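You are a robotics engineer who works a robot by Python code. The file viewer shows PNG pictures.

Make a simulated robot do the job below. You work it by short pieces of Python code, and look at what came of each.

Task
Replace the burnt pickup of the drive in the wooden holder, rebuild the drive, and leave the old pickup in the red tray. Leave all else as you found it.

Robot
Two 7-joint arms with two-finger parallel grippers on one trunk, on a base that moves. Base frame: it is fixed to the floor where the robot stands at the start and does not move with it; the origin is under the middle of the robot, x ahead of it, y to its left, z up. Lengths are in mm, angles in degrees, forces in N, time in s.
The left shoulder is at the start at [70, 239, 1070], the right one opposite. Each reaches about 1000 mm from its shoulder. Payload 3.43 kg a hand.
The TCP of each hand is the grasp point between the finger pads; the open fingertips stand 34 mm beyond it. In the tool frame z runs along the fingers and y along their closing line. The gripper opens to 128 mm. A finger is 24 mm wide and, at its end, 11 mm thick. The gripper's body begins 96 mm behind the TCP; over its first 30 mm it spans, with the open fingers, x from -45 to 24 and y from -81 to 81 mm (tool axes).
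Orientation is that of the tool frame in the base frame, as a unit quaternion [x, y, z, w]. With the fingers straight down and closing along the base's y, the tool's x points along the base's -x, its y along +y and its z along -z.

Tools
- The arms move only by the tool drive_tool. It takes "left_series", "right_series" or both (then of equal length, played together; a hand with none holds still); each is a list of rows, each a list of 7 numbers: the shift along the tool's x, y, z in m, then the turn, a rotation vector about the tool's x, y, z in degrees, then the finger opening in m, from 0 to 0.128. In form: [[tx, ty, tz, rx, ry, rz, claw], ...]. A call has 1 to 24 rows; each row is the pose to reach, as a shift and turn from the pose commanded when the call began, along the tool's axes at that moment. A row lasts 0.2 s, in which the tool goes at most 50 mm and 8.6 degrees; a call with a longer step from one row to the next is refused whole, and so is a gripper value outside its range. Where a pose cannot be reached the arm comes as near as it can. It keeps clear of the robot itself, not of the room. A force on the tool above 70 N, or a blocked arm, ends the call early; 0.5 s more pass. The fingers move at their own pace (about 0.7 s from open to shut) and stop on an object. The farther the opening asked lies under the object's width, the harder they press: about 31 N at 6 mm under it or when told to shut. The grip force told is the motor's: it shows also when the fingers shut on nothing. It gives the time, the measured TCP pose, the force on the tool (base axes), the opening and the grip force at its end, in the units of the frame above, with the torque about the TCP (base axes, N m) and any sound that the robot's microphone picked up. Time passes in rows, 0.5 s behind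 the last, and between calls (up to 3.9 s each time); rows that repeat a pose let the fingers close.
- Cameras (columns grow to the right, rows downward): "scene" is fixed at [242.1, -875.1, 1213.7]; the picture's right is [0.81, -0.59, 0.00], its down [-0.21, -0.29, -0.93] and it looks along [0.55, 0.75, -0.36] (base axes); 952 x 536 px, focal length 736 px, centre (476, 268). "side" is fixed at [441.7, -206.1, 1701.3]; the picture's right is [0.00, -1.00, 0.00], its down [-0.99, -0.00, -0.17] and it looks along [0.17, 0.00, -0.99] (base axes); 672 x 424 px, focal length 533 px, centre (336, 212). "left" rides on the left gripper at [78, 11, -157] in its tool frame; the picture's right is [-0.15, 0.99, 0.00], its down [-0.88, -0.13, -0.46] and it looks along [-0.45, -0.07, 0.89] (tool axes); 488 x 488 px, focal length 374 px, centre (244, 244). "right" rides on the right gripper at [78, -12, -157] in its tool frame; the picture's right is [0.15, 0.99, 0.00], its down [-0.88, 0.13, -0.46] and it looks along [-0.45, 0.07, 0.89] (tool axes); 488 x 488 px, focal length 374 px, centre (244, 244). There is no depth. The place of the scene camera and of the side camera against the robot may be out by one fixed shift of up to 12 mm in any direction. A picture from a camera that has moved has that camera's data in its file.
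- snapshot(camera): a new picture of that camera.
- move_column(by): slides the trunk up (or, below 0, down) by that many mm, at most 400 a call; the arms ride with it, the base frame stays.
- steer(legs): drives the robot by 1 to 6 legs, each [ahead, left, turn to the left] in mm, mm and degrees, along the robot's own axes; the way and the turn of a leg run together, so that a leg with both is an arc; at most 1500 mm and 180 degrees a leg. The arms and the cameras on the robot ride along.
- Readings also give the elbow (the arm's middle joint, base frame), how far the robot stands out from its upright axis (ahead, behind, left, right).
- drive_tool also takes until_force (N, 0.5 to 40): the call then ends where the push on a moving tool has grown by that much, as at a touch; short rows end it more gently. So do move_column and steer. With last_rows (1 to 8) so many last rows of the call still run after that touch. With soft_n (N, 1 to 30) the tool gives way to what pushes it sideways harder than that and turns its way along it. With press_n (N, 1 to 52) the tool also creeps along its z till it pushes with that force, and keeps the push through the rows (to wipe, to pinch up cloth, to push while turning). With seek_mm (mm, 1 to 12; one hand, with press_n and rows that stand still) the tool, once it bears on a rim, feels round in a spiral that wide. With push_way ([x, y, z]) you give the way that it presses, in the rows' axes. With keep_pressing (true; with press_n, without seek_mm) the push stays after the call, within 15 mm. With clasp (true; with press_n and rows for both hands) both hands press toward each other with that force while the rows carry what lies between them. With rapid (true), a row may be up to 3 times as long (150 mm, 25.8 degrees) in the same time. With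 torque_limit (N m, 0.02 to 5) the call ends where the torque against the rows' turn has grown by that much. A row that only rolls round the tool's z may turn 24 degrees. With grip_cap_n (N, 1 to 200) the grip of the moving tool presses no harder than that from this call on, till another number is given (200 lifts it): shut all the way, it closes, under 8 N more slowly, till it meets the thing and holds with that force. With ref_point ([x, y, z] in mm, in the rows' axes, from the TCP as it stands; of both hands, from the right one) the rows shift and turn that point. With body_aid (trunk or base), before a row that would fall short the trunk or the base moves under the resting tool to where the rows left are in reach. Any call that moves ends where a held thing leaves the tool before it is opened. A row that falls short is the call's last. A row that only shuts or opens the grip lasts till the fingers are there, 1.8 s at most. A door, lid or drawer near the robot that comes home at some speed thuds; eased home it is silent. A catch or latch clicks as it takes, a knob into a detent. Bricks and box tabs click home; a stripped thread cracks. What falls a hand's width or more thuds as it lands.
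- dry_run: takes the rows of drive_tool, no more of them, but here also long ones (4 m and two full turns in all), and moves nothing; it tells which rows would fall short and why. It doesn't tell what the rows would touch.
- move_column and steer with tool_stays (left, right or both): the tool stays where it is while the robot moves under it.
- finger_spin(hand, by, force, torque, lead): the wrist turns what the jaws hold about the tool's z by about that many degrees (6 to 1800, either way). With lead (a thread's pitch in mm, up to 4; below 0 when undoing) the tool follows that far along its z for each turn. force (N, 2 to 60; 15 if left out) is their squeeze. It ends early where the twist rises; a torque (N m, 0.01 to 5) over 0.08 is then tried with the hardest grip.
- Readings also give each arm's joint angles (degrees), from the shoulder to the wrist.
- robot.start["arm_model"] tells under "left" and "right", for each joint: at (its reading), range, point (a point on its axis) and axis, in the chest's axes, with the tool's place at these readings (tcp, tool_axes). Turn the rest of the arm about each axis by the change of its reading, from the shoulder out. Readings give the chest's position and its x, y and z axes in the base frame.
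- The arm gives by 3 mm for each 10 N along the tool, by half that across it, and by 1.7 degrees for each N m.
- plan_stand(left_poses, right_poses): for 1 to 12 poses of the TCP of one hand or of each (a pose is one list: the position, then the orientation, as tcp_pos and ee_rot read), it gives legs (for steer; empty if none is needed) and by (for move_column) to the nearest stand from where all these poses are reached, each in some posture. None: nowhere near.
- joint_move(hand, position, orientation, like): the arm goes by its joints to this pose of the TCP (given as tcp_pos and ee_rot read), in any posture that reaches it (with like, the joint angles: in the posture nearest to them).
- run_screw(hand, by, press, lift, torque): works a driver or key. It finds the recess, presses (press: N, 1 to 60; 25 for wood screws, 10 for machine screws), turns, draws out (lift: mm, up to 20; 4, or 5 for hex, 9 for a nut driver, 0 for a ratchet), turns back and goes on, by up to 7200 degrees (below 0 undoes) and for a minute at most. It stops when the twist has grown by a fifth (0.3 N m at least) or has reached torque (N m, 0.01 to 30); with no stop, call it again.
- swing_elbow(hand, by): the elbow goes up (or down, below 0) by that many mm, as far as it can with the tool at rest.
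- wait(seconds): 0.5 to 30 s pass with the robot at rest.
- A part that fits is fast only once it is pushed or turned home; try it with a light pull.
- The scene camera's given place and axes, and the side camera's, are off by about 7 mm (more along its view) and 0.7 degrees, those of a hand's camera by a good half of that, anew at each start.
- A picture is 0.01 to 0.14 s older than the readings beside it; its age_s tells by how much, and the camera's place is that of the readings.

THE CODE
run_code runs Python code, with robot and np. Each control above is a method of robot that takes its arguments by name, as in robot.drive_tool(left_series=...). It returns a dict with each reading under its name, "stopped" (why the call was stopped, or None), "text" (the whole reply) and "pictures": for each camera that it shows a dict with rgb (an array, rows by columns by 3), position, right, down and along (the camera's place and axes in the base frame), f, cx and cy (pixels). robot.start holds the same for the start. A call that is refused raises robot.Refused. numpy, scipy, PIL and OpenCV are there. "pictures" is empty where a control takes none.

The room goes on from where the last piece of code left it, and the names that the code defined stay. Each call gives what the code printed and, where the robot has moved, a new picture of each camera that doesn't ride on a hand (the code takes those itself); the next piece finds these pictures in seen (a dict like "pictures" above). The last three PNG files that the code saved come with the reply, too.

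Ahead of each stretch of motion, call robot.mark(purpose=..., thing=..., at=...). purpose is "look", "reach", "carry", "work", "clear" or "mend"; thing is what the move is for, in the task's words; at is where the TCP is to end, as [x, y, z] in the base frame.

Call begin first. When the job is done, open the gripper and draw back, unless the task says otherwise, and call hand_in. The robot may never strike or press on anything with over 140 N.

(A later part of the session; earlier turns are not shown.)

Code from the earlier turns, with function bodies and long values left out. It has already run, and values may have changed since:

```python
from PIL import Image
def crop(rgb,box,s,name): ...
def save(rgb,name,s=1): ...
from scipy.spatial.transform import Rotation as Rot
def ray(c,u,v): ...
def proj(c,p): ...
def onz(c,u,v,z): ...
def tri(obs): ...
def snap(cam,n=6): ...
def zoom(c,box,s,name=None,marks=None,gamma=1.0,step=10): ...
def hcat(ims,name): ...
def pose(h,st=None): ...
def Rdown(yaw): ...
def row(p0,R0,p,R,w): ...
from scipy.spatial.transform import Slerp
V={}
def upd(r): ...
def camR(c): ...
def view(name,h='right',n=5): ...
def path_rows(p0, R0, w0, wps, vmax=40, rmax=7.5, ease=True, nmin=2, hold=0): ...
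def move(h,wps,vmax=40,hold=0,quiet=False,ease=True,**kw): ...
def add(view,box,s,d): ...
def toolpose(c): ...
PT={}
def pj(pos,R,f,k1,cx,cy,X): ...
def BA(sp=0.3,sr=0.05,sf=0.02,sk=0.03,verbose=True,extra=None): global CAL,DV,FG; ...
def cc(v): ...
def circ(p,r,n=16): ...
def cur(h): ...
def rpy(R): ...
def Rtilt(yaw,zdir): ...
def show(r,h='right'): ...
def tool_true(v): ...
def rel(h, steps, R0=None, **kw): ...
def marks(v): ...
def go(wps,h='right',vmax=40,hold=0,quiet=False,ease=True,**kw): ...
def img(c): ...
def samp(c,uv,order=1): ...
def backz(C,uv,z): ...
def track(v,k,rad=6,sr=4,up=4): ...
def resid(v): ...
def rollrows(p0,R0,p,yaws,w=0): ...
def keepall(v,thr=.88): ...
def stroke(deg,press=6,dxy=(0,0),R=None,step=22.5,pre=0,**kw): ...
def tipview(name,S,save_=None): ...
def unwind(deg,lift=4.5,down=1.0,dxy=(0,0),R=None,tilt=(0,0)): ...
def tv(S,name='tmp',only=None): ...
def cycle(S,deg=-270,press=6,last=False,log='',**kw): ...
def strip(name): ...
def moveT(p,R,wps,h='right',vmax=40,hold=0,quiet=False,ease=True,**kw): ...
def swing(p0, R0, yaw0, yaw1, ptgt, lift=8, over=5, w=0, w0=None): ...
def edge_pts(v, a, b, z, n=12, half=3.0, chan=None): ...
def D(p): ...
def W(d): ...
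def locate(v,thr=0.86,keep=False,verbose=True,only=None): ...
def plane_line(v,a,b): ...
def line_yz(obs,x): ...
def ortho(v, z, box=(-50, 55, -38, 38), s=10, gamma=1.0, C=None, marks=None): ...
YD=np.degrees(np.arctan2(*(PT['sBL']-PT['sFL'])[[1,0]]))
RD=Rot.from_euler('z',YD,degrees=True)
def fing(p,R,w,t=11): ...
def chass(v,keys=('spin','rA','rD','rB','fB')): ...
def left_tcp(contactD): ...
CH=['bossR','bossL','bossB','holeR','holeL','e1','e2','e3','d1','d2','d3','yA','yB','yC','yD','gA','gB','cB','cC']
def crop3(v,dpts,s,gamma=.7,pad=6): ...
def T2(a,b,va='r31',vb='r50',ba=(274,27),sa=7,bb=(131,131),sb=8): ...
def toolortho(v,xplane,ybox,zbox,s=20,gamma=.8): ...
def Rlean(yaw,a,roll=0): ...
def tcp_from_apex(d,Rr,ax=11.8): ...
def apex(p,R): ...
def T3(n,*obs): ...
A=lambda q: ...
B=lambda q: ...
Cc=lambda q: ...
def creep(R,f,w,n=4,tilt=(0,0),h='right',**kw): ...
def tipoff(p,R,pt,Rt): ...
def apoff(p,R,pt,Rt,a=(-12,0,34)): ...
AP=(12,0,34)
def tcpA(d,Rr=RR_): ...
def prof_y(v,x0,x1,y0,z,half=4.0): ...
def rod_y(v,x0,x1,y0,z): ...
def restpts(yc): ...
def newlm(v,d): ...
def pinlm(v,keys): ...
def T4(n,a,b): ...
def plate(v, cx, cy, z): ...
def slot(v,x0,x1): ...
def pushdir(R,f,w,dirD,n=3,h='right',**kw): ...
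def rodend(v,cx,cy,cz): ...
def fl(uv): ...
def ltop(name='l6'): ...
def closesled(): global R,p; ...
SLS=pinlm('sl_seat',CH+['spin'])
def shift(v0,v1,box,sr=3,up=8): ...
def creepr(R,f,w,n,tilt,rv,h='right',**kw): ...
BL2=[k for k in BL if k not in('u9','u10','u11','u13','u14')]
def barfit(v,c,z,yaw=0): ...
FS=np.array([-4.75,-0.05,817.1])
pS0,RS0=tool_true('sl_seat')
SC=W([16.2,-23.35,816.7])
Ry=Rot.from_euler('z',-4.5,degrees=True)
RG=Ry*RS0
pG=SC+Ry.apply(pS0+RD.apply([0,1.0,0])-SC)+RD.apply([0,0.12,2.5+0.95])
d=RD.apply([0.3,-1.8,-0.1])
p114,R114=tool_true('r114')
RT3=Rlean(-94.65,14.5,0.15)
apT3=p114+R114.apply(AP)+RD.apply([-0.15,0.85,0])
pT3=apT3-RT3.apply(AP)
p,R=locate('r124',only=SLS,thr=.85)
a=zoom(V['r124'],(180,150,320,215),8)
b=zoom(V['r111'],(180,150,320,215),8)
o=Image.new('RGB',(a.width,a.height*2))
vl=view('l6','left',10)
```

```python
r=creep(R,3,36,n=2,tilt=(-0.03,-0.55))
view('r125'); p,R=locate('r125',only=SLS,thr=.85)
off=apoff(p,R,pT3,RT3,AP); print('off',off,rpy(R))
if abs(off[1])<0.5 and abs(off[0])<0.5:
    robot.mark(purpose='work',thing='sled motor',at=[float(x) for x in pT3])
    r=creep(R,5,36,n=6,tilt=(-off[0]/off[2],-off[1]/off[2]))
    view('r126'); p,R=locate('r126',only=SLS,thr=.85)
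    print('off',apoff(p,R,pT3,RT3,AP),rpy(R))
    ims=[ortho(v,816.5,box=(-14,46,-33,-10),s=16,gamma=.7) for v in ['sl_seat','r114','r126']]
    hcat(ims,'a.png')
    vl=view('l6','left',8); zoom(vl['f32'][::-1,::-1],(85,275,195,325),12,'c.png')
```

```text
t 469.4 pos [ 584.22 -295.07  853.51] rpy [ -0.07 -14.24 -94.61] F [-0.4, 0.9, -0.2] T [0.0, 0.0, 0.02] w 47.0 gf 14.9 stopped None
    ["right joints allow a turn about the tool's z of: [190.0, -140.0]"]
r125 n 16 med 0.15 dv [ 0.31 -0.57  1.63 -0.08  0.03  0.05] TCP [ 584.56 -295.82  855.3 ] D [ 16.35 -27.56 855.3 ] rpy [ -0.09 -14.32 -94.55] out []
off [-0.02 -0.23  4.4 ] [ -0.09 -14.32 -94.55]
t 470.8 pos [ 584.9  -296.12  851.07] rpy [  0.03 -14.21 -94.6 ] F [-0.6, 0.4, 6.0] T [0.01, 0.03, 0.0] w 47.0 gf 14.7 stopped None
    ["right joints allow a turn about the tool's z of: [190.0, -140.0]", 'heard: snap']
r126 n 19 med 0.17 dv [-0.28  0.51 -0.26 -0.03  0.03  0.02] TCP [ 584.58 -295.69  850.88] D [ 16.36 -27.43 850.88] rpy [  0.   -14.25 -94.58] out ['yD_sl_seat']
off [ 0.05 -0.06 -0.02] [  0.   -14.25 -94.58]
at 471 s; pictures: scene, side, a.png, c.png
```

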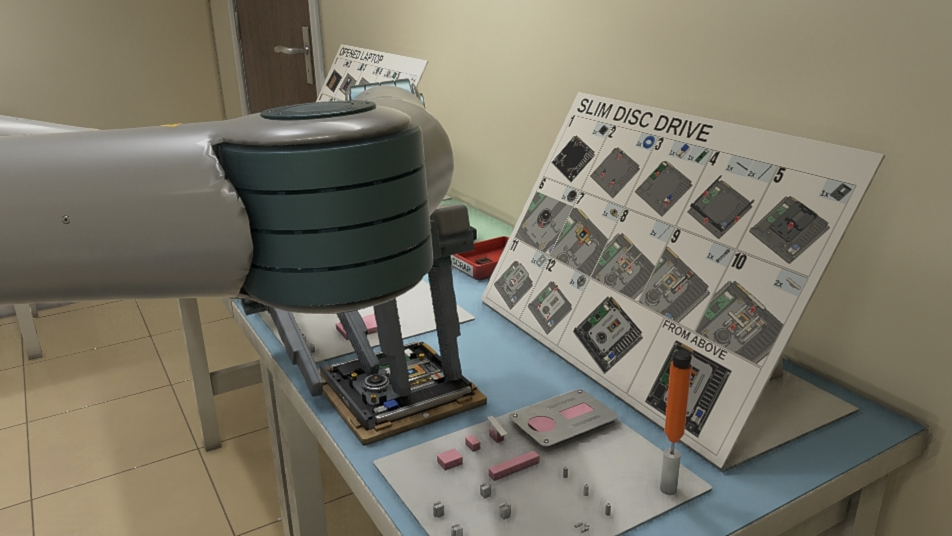

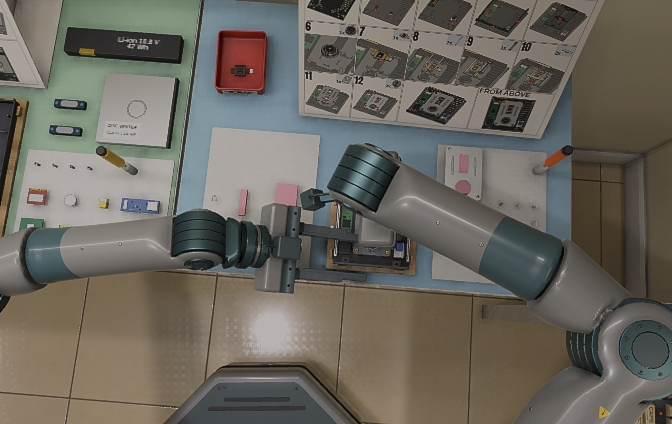

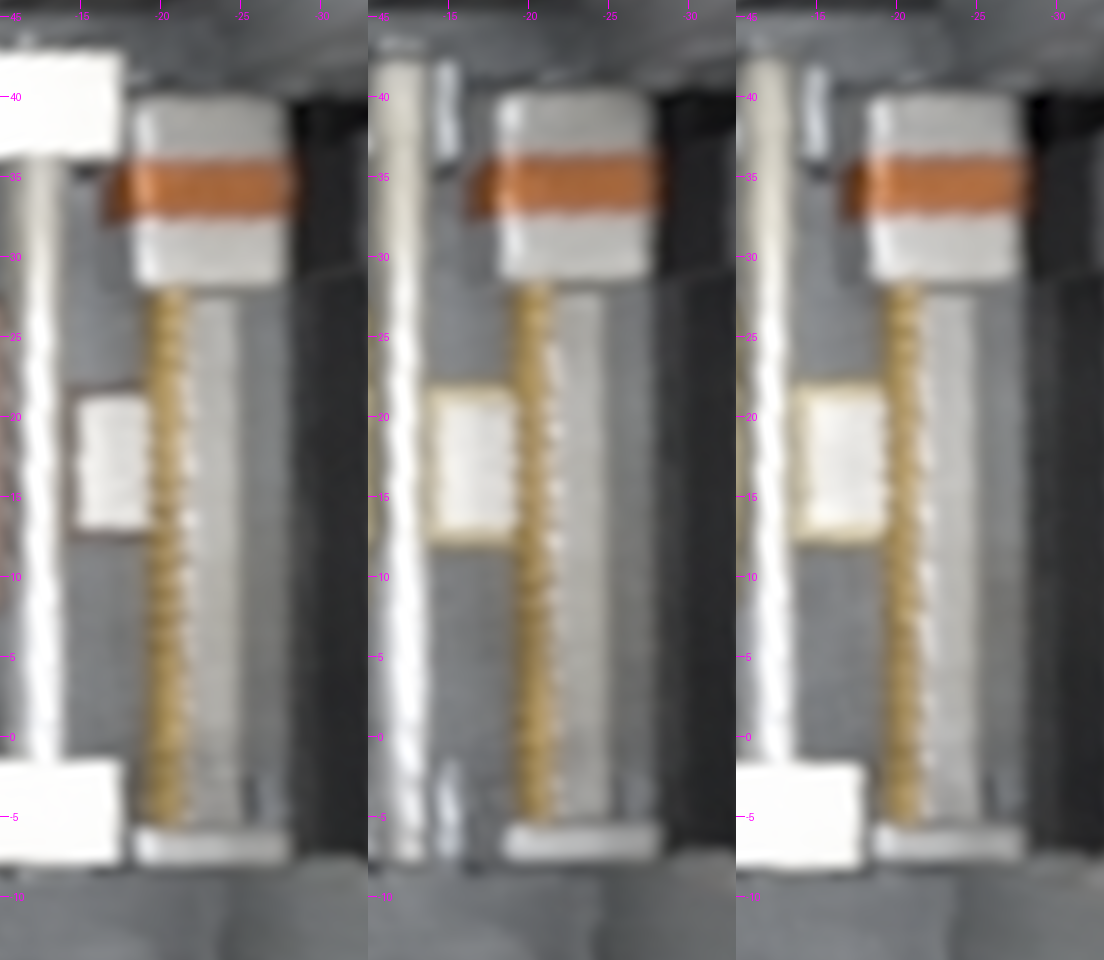

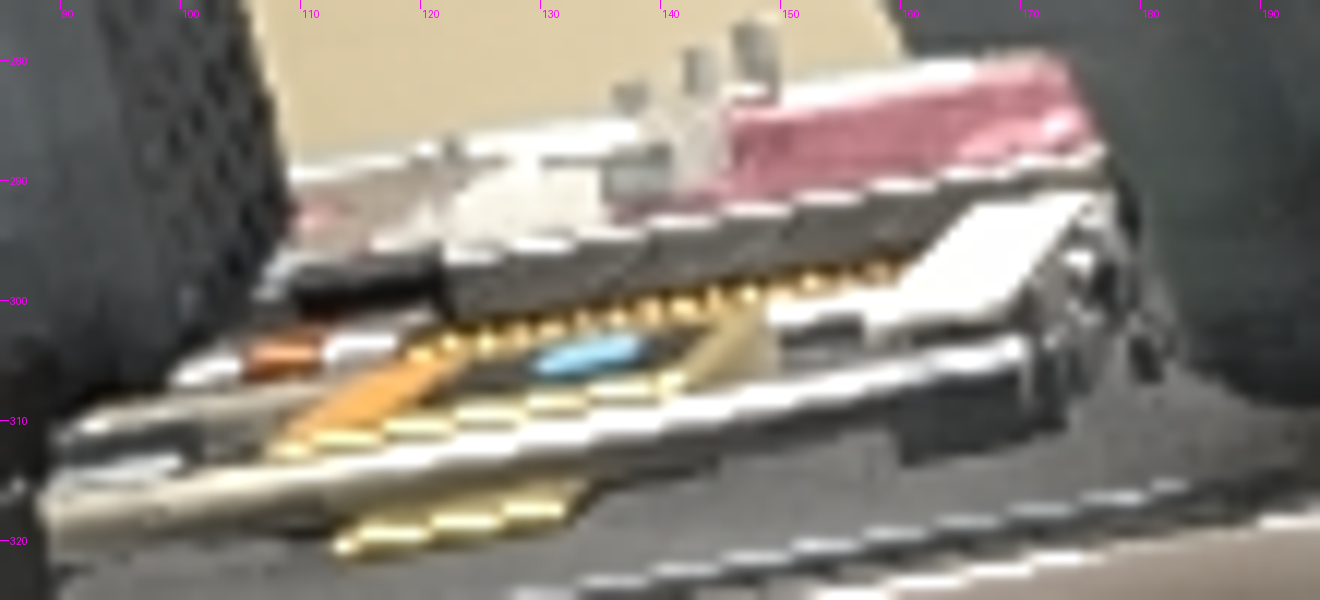

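```python
robot.mark(purpose='clear',thing='sled motor',at=[float(x) for x in p+[0,0,1]])
r=rel('right',[(RD.apply([0,0,0.2]),50.3),(RD.apply([-.2,0,0.8]),50.3),(RD.apply([-.3,0,1.5]),50.3)],R0=R)
view('r127'); p,R=locate('r127',only=SLS,thr=.85)
print('off',apoff(p,R,pT3,RT3,AP))
ims=[ortho(v,816.5,box=(-14,46,-33,-10),s=16,gamma=.7) for v in ['sl_seat','r126','r127']]
hcat(ims,'a.png')
for v in ['r116','fb_grip','rb_rel','r101']: print(v,barfit(v,(38.95,-131.25),815.35,-7.6))
print(D(PT['spin']))
```

```text
t 472.6 pos [ 583.05 -296.42  850.3 ] rpy [  0.04 -14.43 -94.52] F [-3.5, 1.3, 2.1] T [0.08, 0.09, 0.01] w 51.6 gf 0.1 stopped None
    ["right joints allow a turn about the tool's z of: [190.0, -140.0]"]
r127 n 17 med 0.15 dv [ 0.07  0.77  0.12 -0.02  0.04  0.11] TCP [ 583.27 -295.69  850.47] D [ 15.05 -27.54 850.47] rpy [  0.   -14.45 -94.4 ] out ['cB_sl_seat']
off [-1.27 -0.3  -0.44]
r116 (array([  38.84, -131.11,  815.35]), np.float64(-7.582864759068599), (np.float64(6.021130373430281), np.float64(32.709160108613546)))
fb_grip (array([  39.  , -131.38,  815.35]), np.float64(-8.118496155946666), (np.float64(6.063425092554191), np.float64(34.248619860945766)))
rb_rel (array([  39.02, -131.27,  815.35]), np.float64(-7.773977779004769), (np.float64(6.113599152238955), np.float64(33.28158644208722)))
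r101 (array([  38.82, -131.24,  815.35]), np.float64(-7.465421505671663), (np.float64(6.243753015230436), np.float64(33.137873135633484)))
[-25.82   0.05 822.07]
at 473 s; pictures: scene, side, a.png
```

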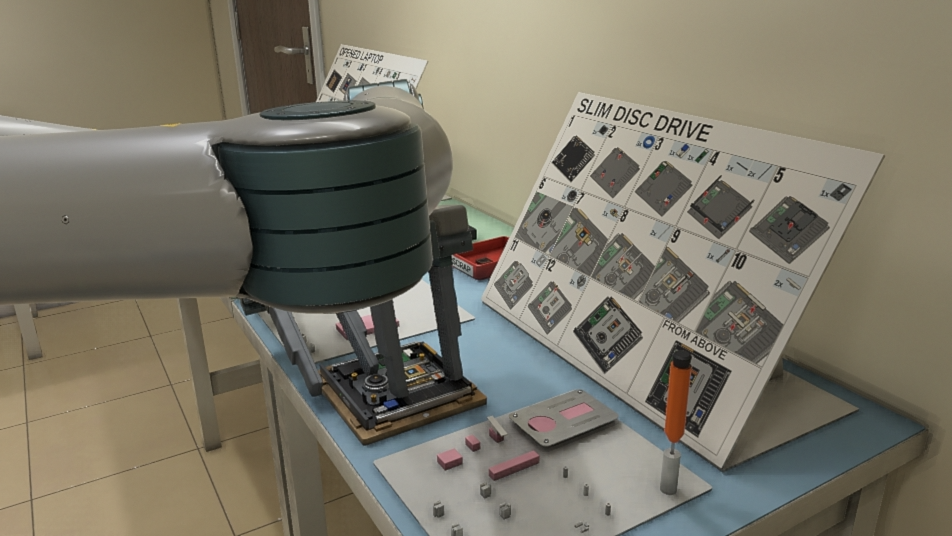

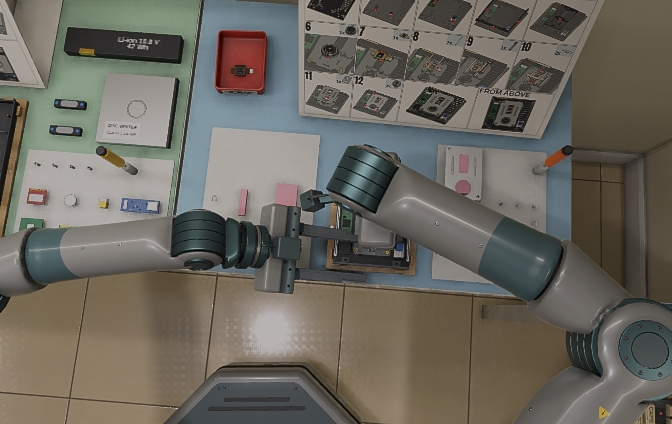

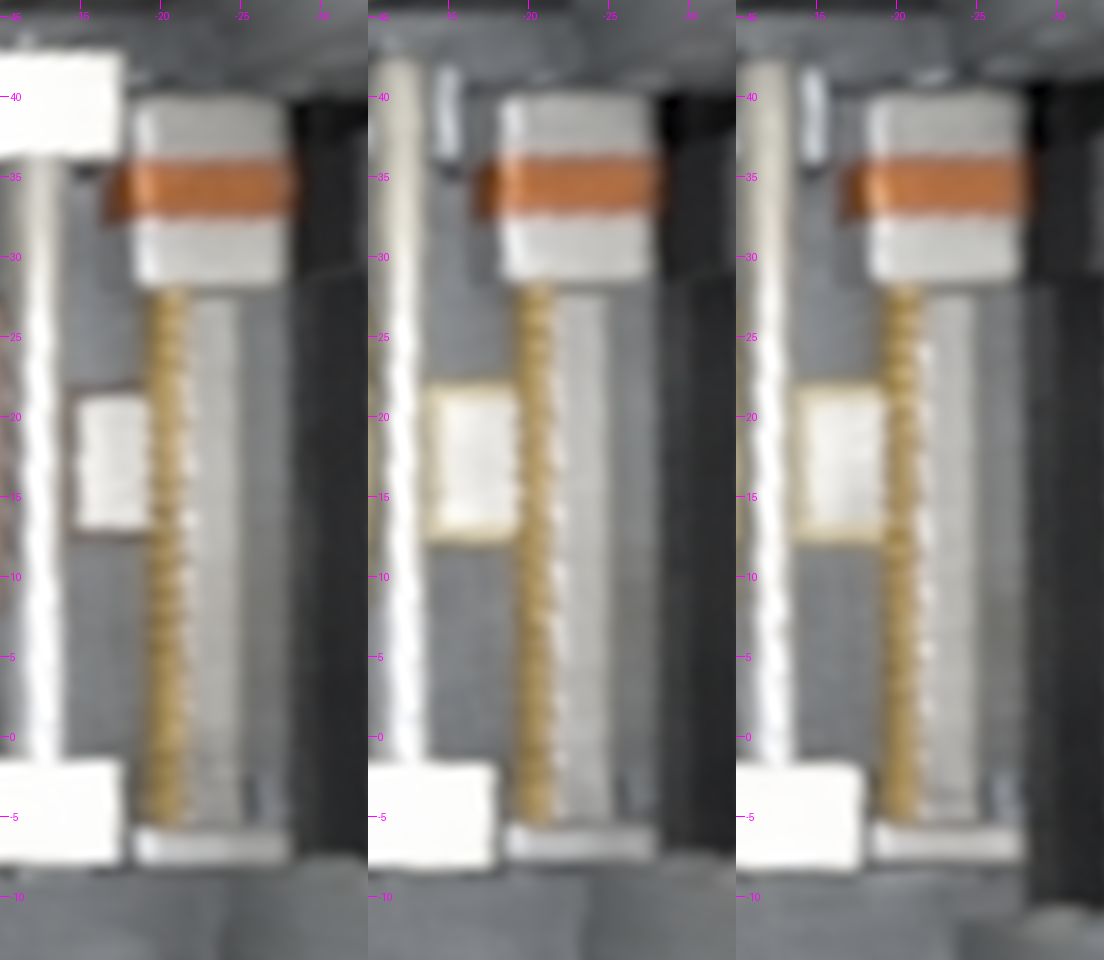

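```python
RBp=np.array([38.92,-131.25,815.35]); RRb=Rdown(YD-7.6)
GR=W(RBp)+RRb.apply([8.6,0,0])+[0,0,34-1.3]
robot.mark(purpose='reach',thing='rear clamp bar',at=[float(x) for x in GR])
Rm=Slerp([0,1],Rot.concatenate([R,RRb]))
r=moveT(p,R,[(p+RD.apply([-.4,0,2]),R,50.3,2),(p+RD.apply([-.4,0,8]),R,50.3,5),(p+RD.apply([0,-10,26]),Rm(0.1),50.3,14),(GR+RD.apply([0,10,26]),Rm(0.92),39,30),(GR+[0,0,13],RRb,39,12),(GR,RRb,39,5)],hold=1)
BL3=BL2+pinlm('r116',[])
view('r128'); p,R=locate('r128',only=BL2,thr=.8)
print('tip',tipoff(p,R,GR,RRb), barfit('r128',RBp,815.35,-7.6))
zoom(V['r128'],(170,170,320,270),7,'a.png')
vl=view('l6','left',8); zoom(vl['f32'][::-1,::-1],(85,265,195,325),11,'c.png')
```

```text
t 476.7 pos [ 589.32 -398.18  846.43] rpy [  0.03  -0.16 -12.79] F [-0.3, 0.3, 0.8] T [-0.02, -0.01, 0.02] w 39.2 gf 0.0 stopped None
    ["right joints allow a turn about the tool's z of: [290.0, -40.0]"]
r128 n 8 med 0.25 dv [ 0.51  0.12  1.19 -0.01 -0.03 -0.02] TCP [ 589.89 -398.11  847.65] D [  30.26 -129.04  847.65] rpy [  0.03  -0.19 -12.81] out []
tip [-0.02  1.07 -0.4 ] (array([  38.86, -131.28,  815.35]), np.float64(-7.362748485561965), (np.float64(6.3110332859854275), np.float64(33.07036146808036)))
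at 477 s; pictures: scene, side, a.png, c.png
```

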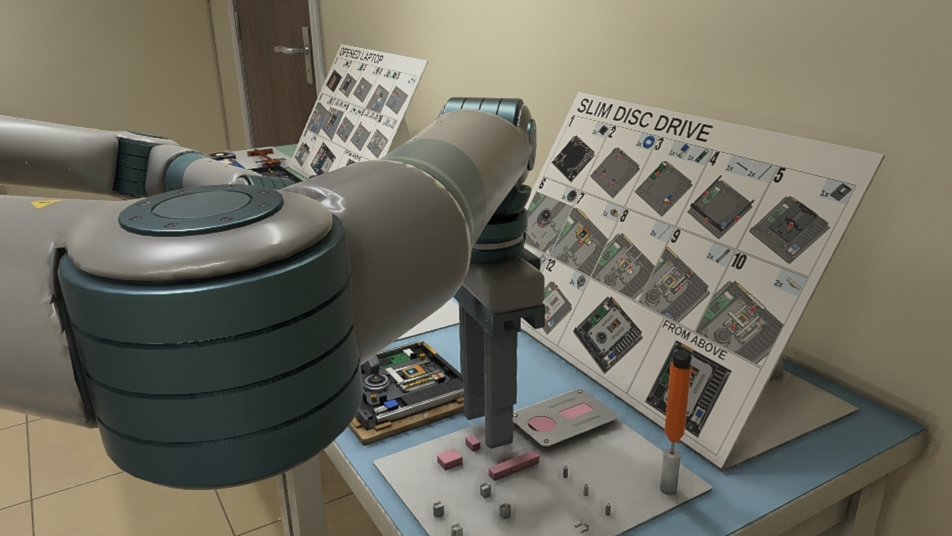

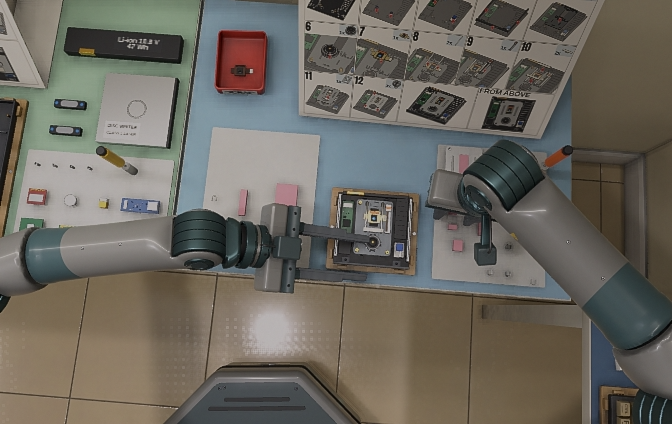

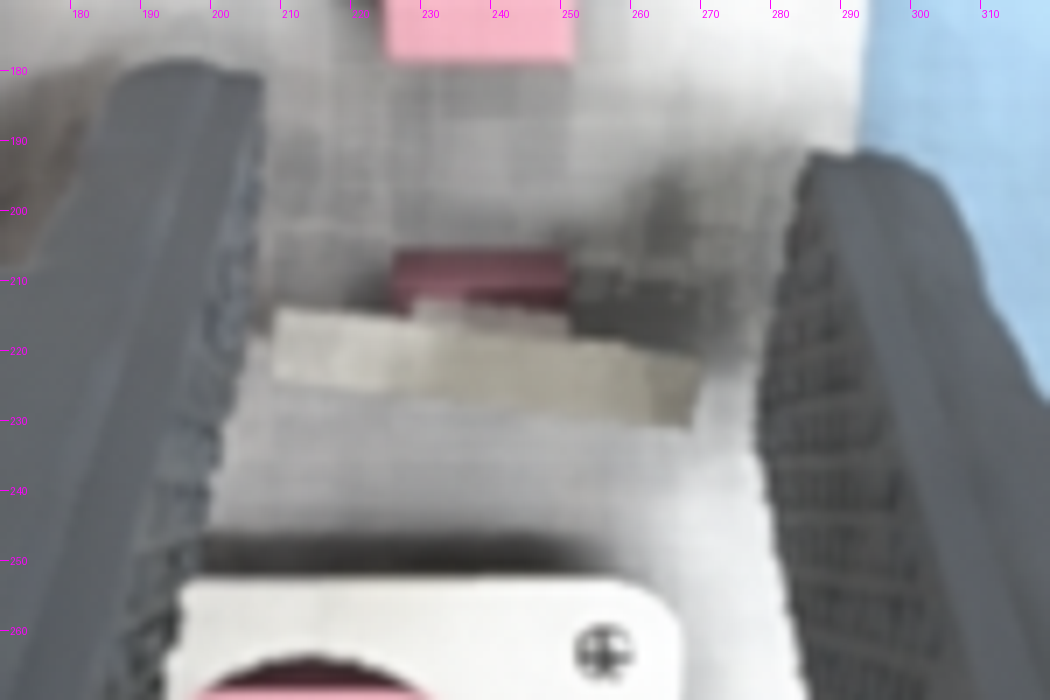

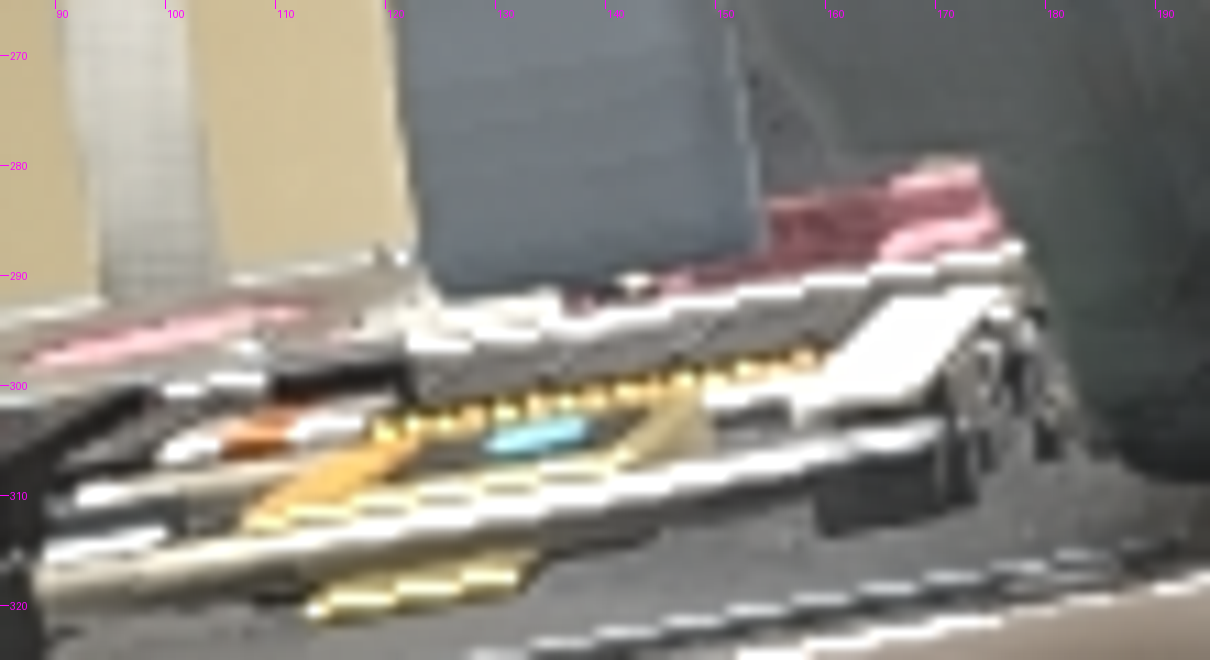

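```python
d=RD.apply([-0.1,-1.0,0.3])
r=rel('right',[(d,39),(d,39)]+[(d,22)]*4,R0=R,grip_cap_n=12,soft_n=2)
view('rb2_grip'); p,R=locate('rb2_grip',only=BL2,thr=.8)
print('tip',tipoff(p,R,GR,RRb), barfit('rb2_grip',RBp,815.35,-7.6))
zoom(V['rb2_grip'],(170,170,320,270),7,'a.png')
```

```text
t 478.4 pos [ 589.12 -401.    847.87] rpy [  0.11  -0.18 -12.66] F [-0.2, 1.0, 1.7] T [0.02, 0.02, 0.0] w 32.3 gf 11.5 stopped None
    ["right joints allow a turn about the tool's z of: [290.0, -40.0]"]
rb2_grip n 8 med 0.08 dv [ 0.63  1.92 -0.04  0.   -0.03 -0.09] TCP [ 589.84 -399.2   847.87] D [  30.3  -130.13  847.87] rpy [  0.12  -0.21 -12.75] out []
tip [ 0.03  0.04 -0.18] (array([  39.1 , -131.14,  815.35]), np.float64(-6.892346671612444), (np.float64(6.221000267663467), np.float64(32.90166745627195)))
at 478 s; pictures: scene, side, a.png
```

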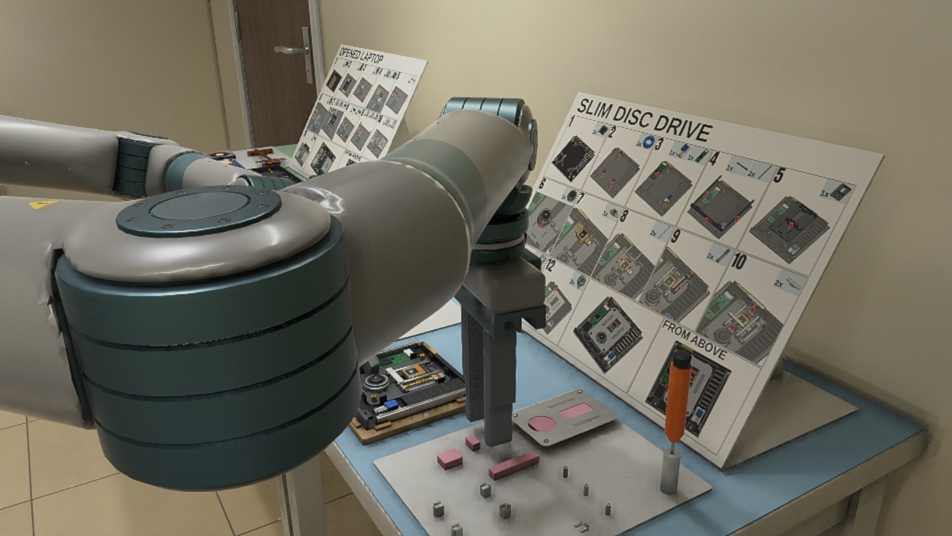

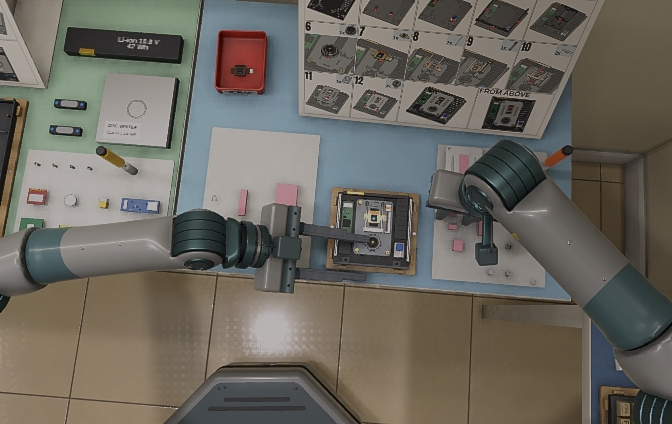

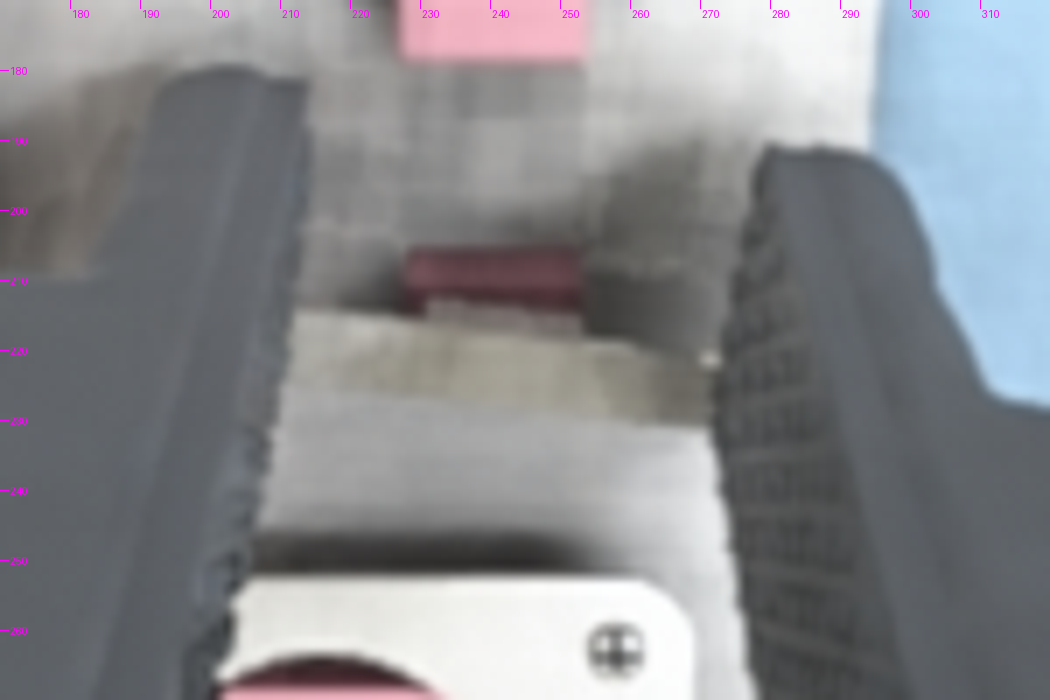

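```python
bc=np.array([39.0,-131.2,815.35]); by=-7.45
BT=R.inv().apply(W(bc)-p); RBin=R.inv()*Rot.from_euler('z',YD+by,degrees=True); print(BT)
RS_=np.array([39.3,-0.05,817.1]); RRt=Rot.from_euler('z',YD-0.1,degrees=True)*RBin.inv(); pRt=W(RS_)-RRt.apply(BT); print(D(pRt),rpy(RRt))
robot.mark(purpose='carry',thing='rear clamp bar',at=[float(x) for x in pRt+[0,0,2]])
r=moveT(p,R,[(p+[0,0,7],R,22,5),(p+RD.apply([0,8,26]),R,22,14),(pRt+RD.apply([0,-20,25]),RRt,22,28),(pRt+RD.apply([0,0,17]),RRt,22,15),(pRt+RD.apply([0,0,7.3]),RRt,22,6)],hold=1)
view('r129'); p,R=locate('r129',only=CH,thr=.8); chass('r129',keys=('spin',))
b=D(p+R.apply(BT)); print('bar',b,'off',b-RS_, barfit('r129',b,b[2]))
zoom(V['r129'],(170,140,320,270),7,'a.png')
vl=view('l6','left',8); zoom(vl['f32'][::-1,::-1],(60,265,195,335),9,'c.png')
```

```text
[-8.65  0.07 32.55]
[ 30.53  -0.1  849.62] [ 0.12 -0.21 -5.4 ]
t 481.3 pos [ 601.65 -268.66  855.65] rpy [ 0.11  0.13 -5.51] F [-0.5, 0.0, -0.4] T [-0.02, -0.02, 0.02] w 32.3 gf 11.4 stopped None
    ["right joints allow a turn about the tool's z of: [290.0, -50.0]"]
r129 n 13 med 0.25 dv [-1.02 -0.62  1.31 -0.01  0.03 -0.07] TCP [ 600.54 -269.4   856.92] D [ 30.05   0.11 856.92] rpy [ 0.1   0.16 -5.58] out []
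   chassis: spin [-0.5   0.33]
bar [ 38.61   0.13 824.35] off [-0.69  0.18  7.25] (array([ 38.88,   0.23, 824.35]), np.float64(-0.15943371841839096), (np.float64(6.4468013603594265), np.float64(32.83926945988011)))
at 481 s; pictures: scene, side, a.png, c.png
```

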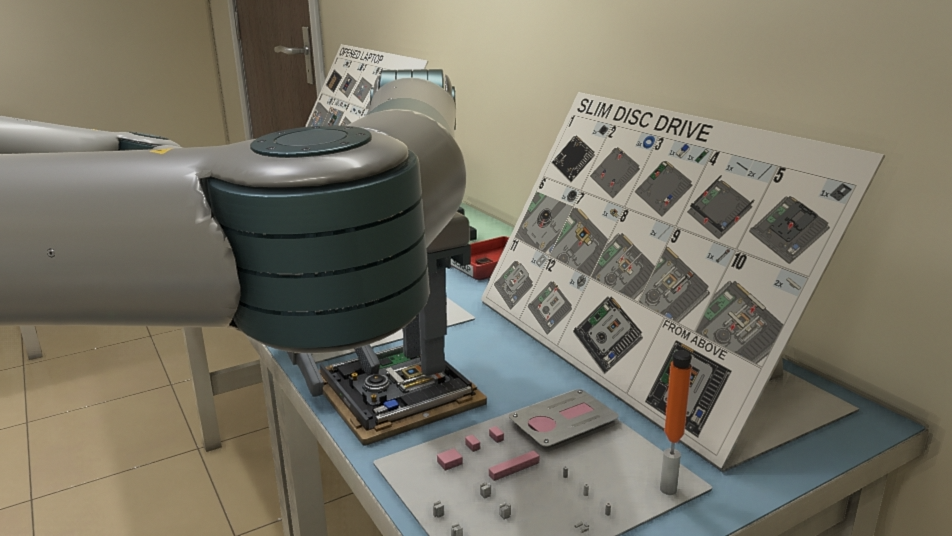

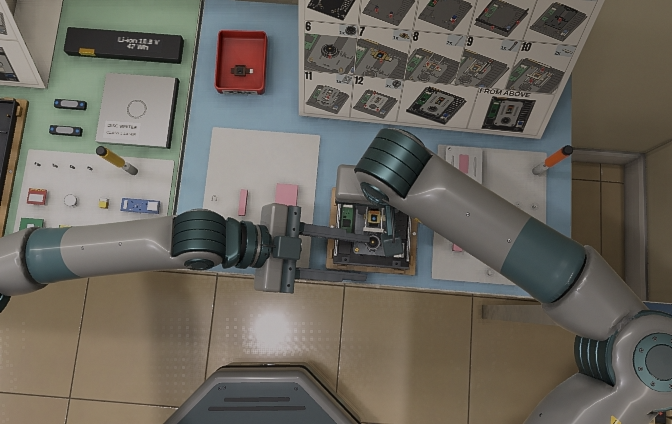

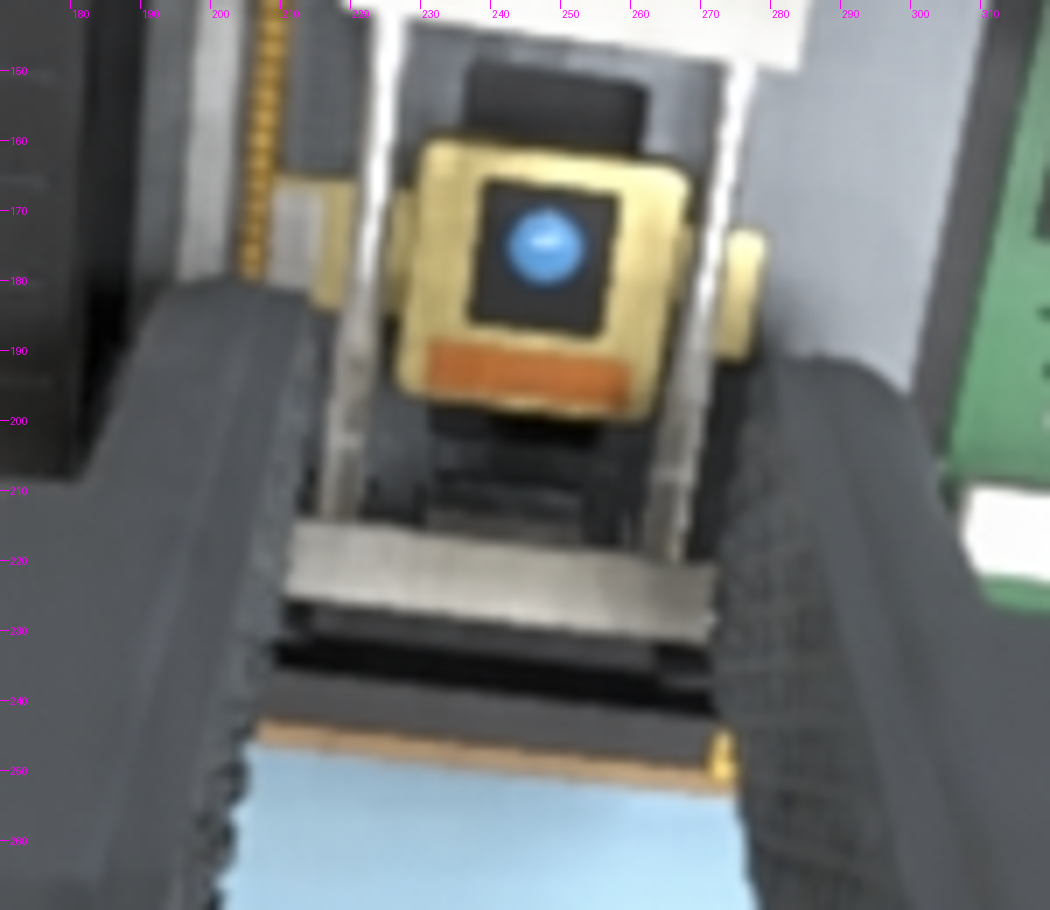

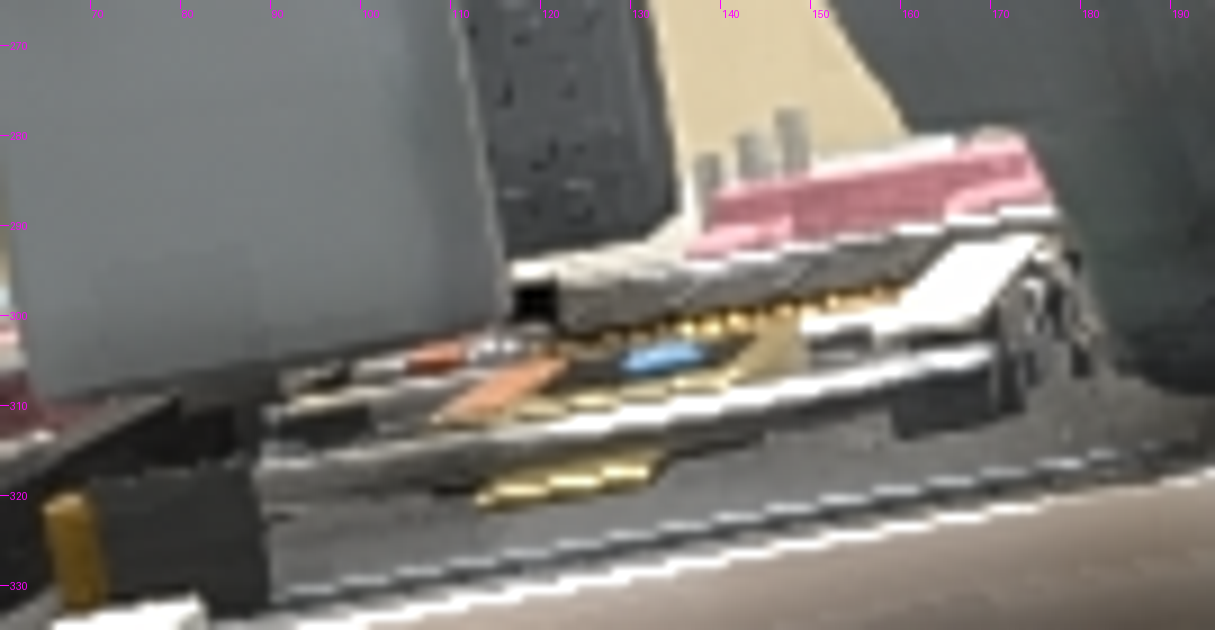

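```python
r=creep(R,3,22,n=3,tilt=(0.17,-0.06))
view('r130'); p,R=locate('r130',only=CH,thr=.8)
b=D(p+R.apply(BT)); off=b-RS_+[0.1,0,0]; print('bar',b,'off',off, barfit('r130',b,b[2]))
if abs(off[0])<0.6 and abs(off[1])<0.6:
    h=max(off[2]-2,1.5)
    r=creep(R,3,22,n=3,tilt=(-off[0]/h,-off[1]/h))
    view('r131'); p,R=locate('r131',only=CH,thr=.8)
    b=D(p+R.apply(BT)); print('bar',b,'off',b-RS_, barfit('r131',b,b[2]),'tip z',p[2]-34)
    zoom(V['r131'],(170,170,320,270),7,'a.png')
    vl=view('l6','left',8); zoom(vl['f32'][::-1,::-1],(60,275,195,335),9,'c.png')
```

```text
t 482.5 pos [ 600.4  -268.96  852.23] rpy [ 0.08  0.22 -5.53] F [0.0, 0.8, -0.1] T [-0.04, 0.02, -0.02] w 32.3 gf 11.4 stopped None
    ["right joints allow a turn about the tool's z of: [290.0, -50.0]"]
r130 n 13 med 0.27 dv [-0.05 -0.74  1.05 -0.    0.   -0.03] TCP [ 600.34 -269.75  853.27] D [ 29.88  -0.25 853.27] rpy [ 0.08  0.22 -5.57] out []
bar [ 38.41  -0.25 820.69] off [-0.79 -0.2   3.59] (array([ 38.85,  -0.14, 820.69]), np.float64(-0.005321690292859861), (np.float64(6.492233652790697), np.float64(32.859591149739614)))
at 482 s; pictures: scene, side
```

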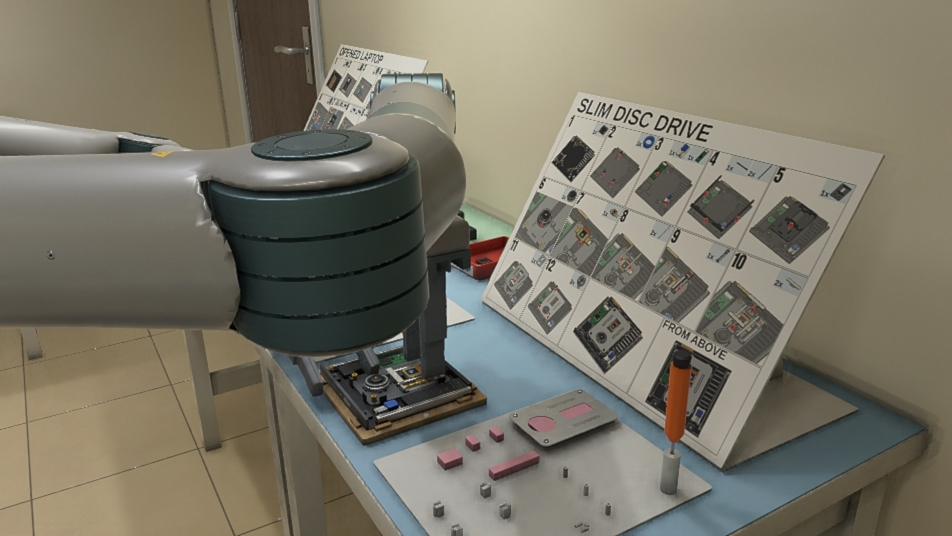

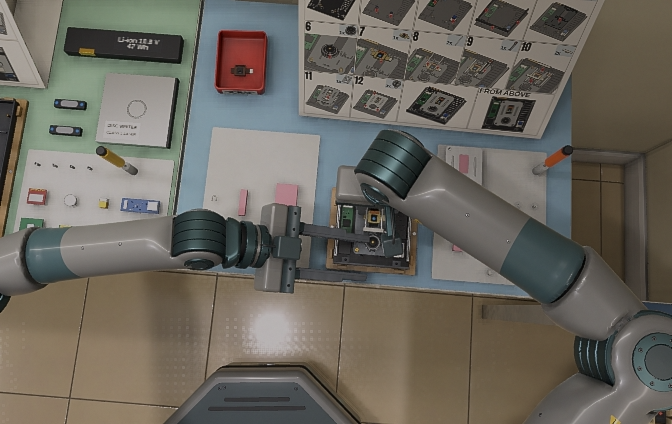

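```python
r=creep(R,3,22,n=2,tilt=(0.42,0.08))
view('r131'); p,R=locate('r131',only=CH,thr=.8)
b=D(p+R.apply(BT)); print('bar',b,'off',b-RS_, barfit('r131',b,b[2]),'tip z',p[2]-34)
zoom(V['r131'],(170,170,320,270),7,'a.png')
vl=view('l6','left',8); zoom(vl['f32'][::-1,::-1],(60,275,195,335),9,'c.png')
```

```text
t 483.3 pos [ 600.91 -269.66  852.33] rpy [ 0.1   0.14 -5.56] F [-0.1, -0.7, 0.7] T [0.04, 0.03, 0.01] w 32.3 gf 11.6 stopped None
    ["right joints allow a turn about the tool's z of: [290.0, -50.0]"]
r131 n 14 med 0.27 dv [ 0.12  0.21 -0.09  0.02  0.01 -0.02] TCP [ 601.01 -269.42  852.23] D [ 30.52   0.13 852.23] rpy [ 0.12  0.15 -5.58] out []
bar [ 39.09   0.16 819.66] off [-0.21  0.21  2.56] (array([ 39.51,   0.27, 819.66]), np.float64(-0.02964843985580504), (np.float64(6.394087098686209), np.float64(32.87288646378984))) tip z 818.2304513291995
at 483 s; pictures: scene, side, a.png, c.png
```

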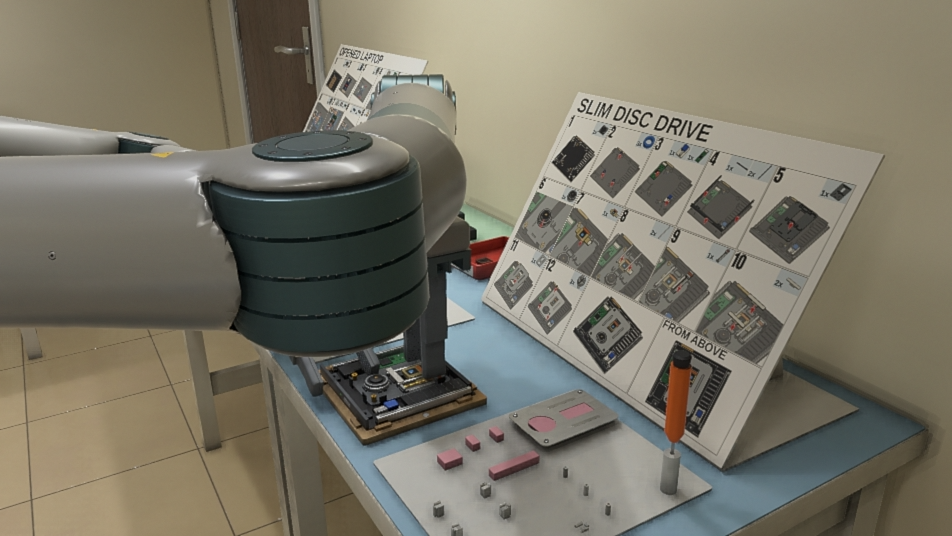

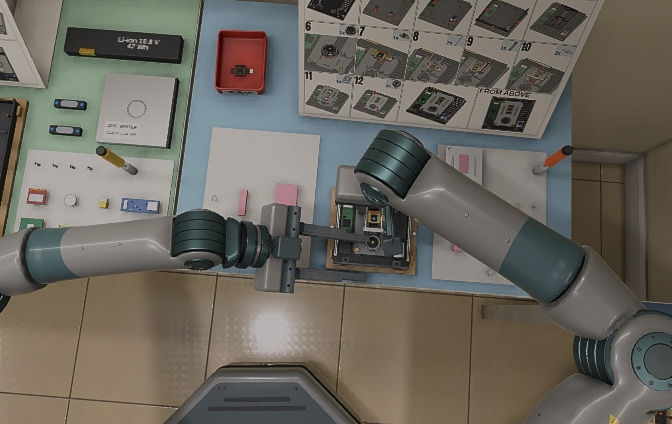

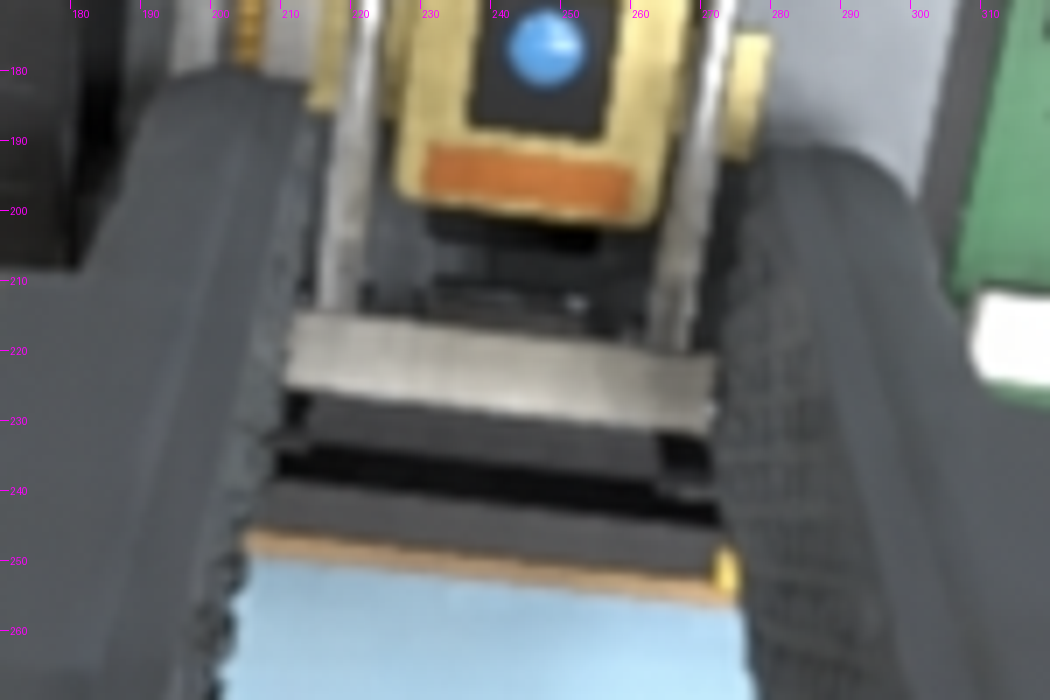

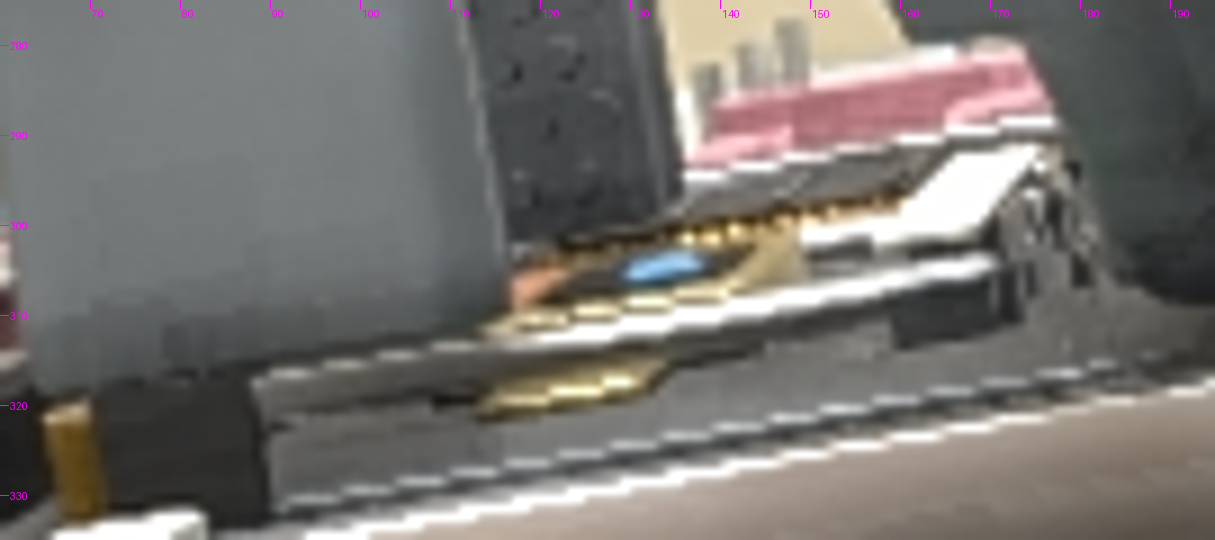

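```python
robot.mark(purpose='clear',thing='rear clamp bar',at=[float(x) for x in p+[0,0,4]])
st=[([0,-.1,-0.4],22),([0,-.1,-0.4],37.5),([0,-.1,-0.3],37.5),([0,-.1,0],37.5),([0,-.1,2],37.5),([0,-.1,4.5],37.5)]
r=rel('right',[(RD.apply(s),w) for s,w in st],R0=R)
view('r132'); p,R=locate('r132',only=CH,thr=.8)
print(barfit('r132',RS_,818.1),barfit('r132',FS,818.1), 'tip z',p[2]-34)
a=ortho('r132',817.1,box=(-16,50,-30,30),s=11); b=ortho('r32',817.1,box=(-16,50,-30,30),s=11); hcat([a,b],'a.png')
vl=view('l6','left',8); zoom(vl['f32'][::-1,::-1],(60,275,195,335),9,'c.png')
```

```text
t 485.1 pos [ 602.2  -269.64  855.69] rpy [ 0.22  0.19 -5.5 ] F [-1.0, -0.3, -0.2] T [-0.03, 0.01, -0.01] w 37.4 gf 0.1 stopped None
    ["right joints allow a turn about the tool's z of: [290.0, -50.0]"]
r132 n 15 med 0.27 dv [-0.35 -0.68  0.19 -0.    0.04 -0.03] TCP [ 601.76 -270.37  855.83] D [ 31.34  -0.75 855.83] rpy [ 0.21  0.23 -5.53] out ['gA']
(array([ 39.89,  -0.  , 818.1 ]), np.float64(-0.49559726982191865), (np.float64(7.00668270502771), np.float64(32.97804666956067))) (array([ -4.73,   0.15, 818.1 ]), np.float64(-0.6020160961168659), (np.float64(6.313920374100191), np.float64(33.31321558861127))) tip z 821.8283057234861
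at 485 s; pictures: scene, side, a.png, c.png
```

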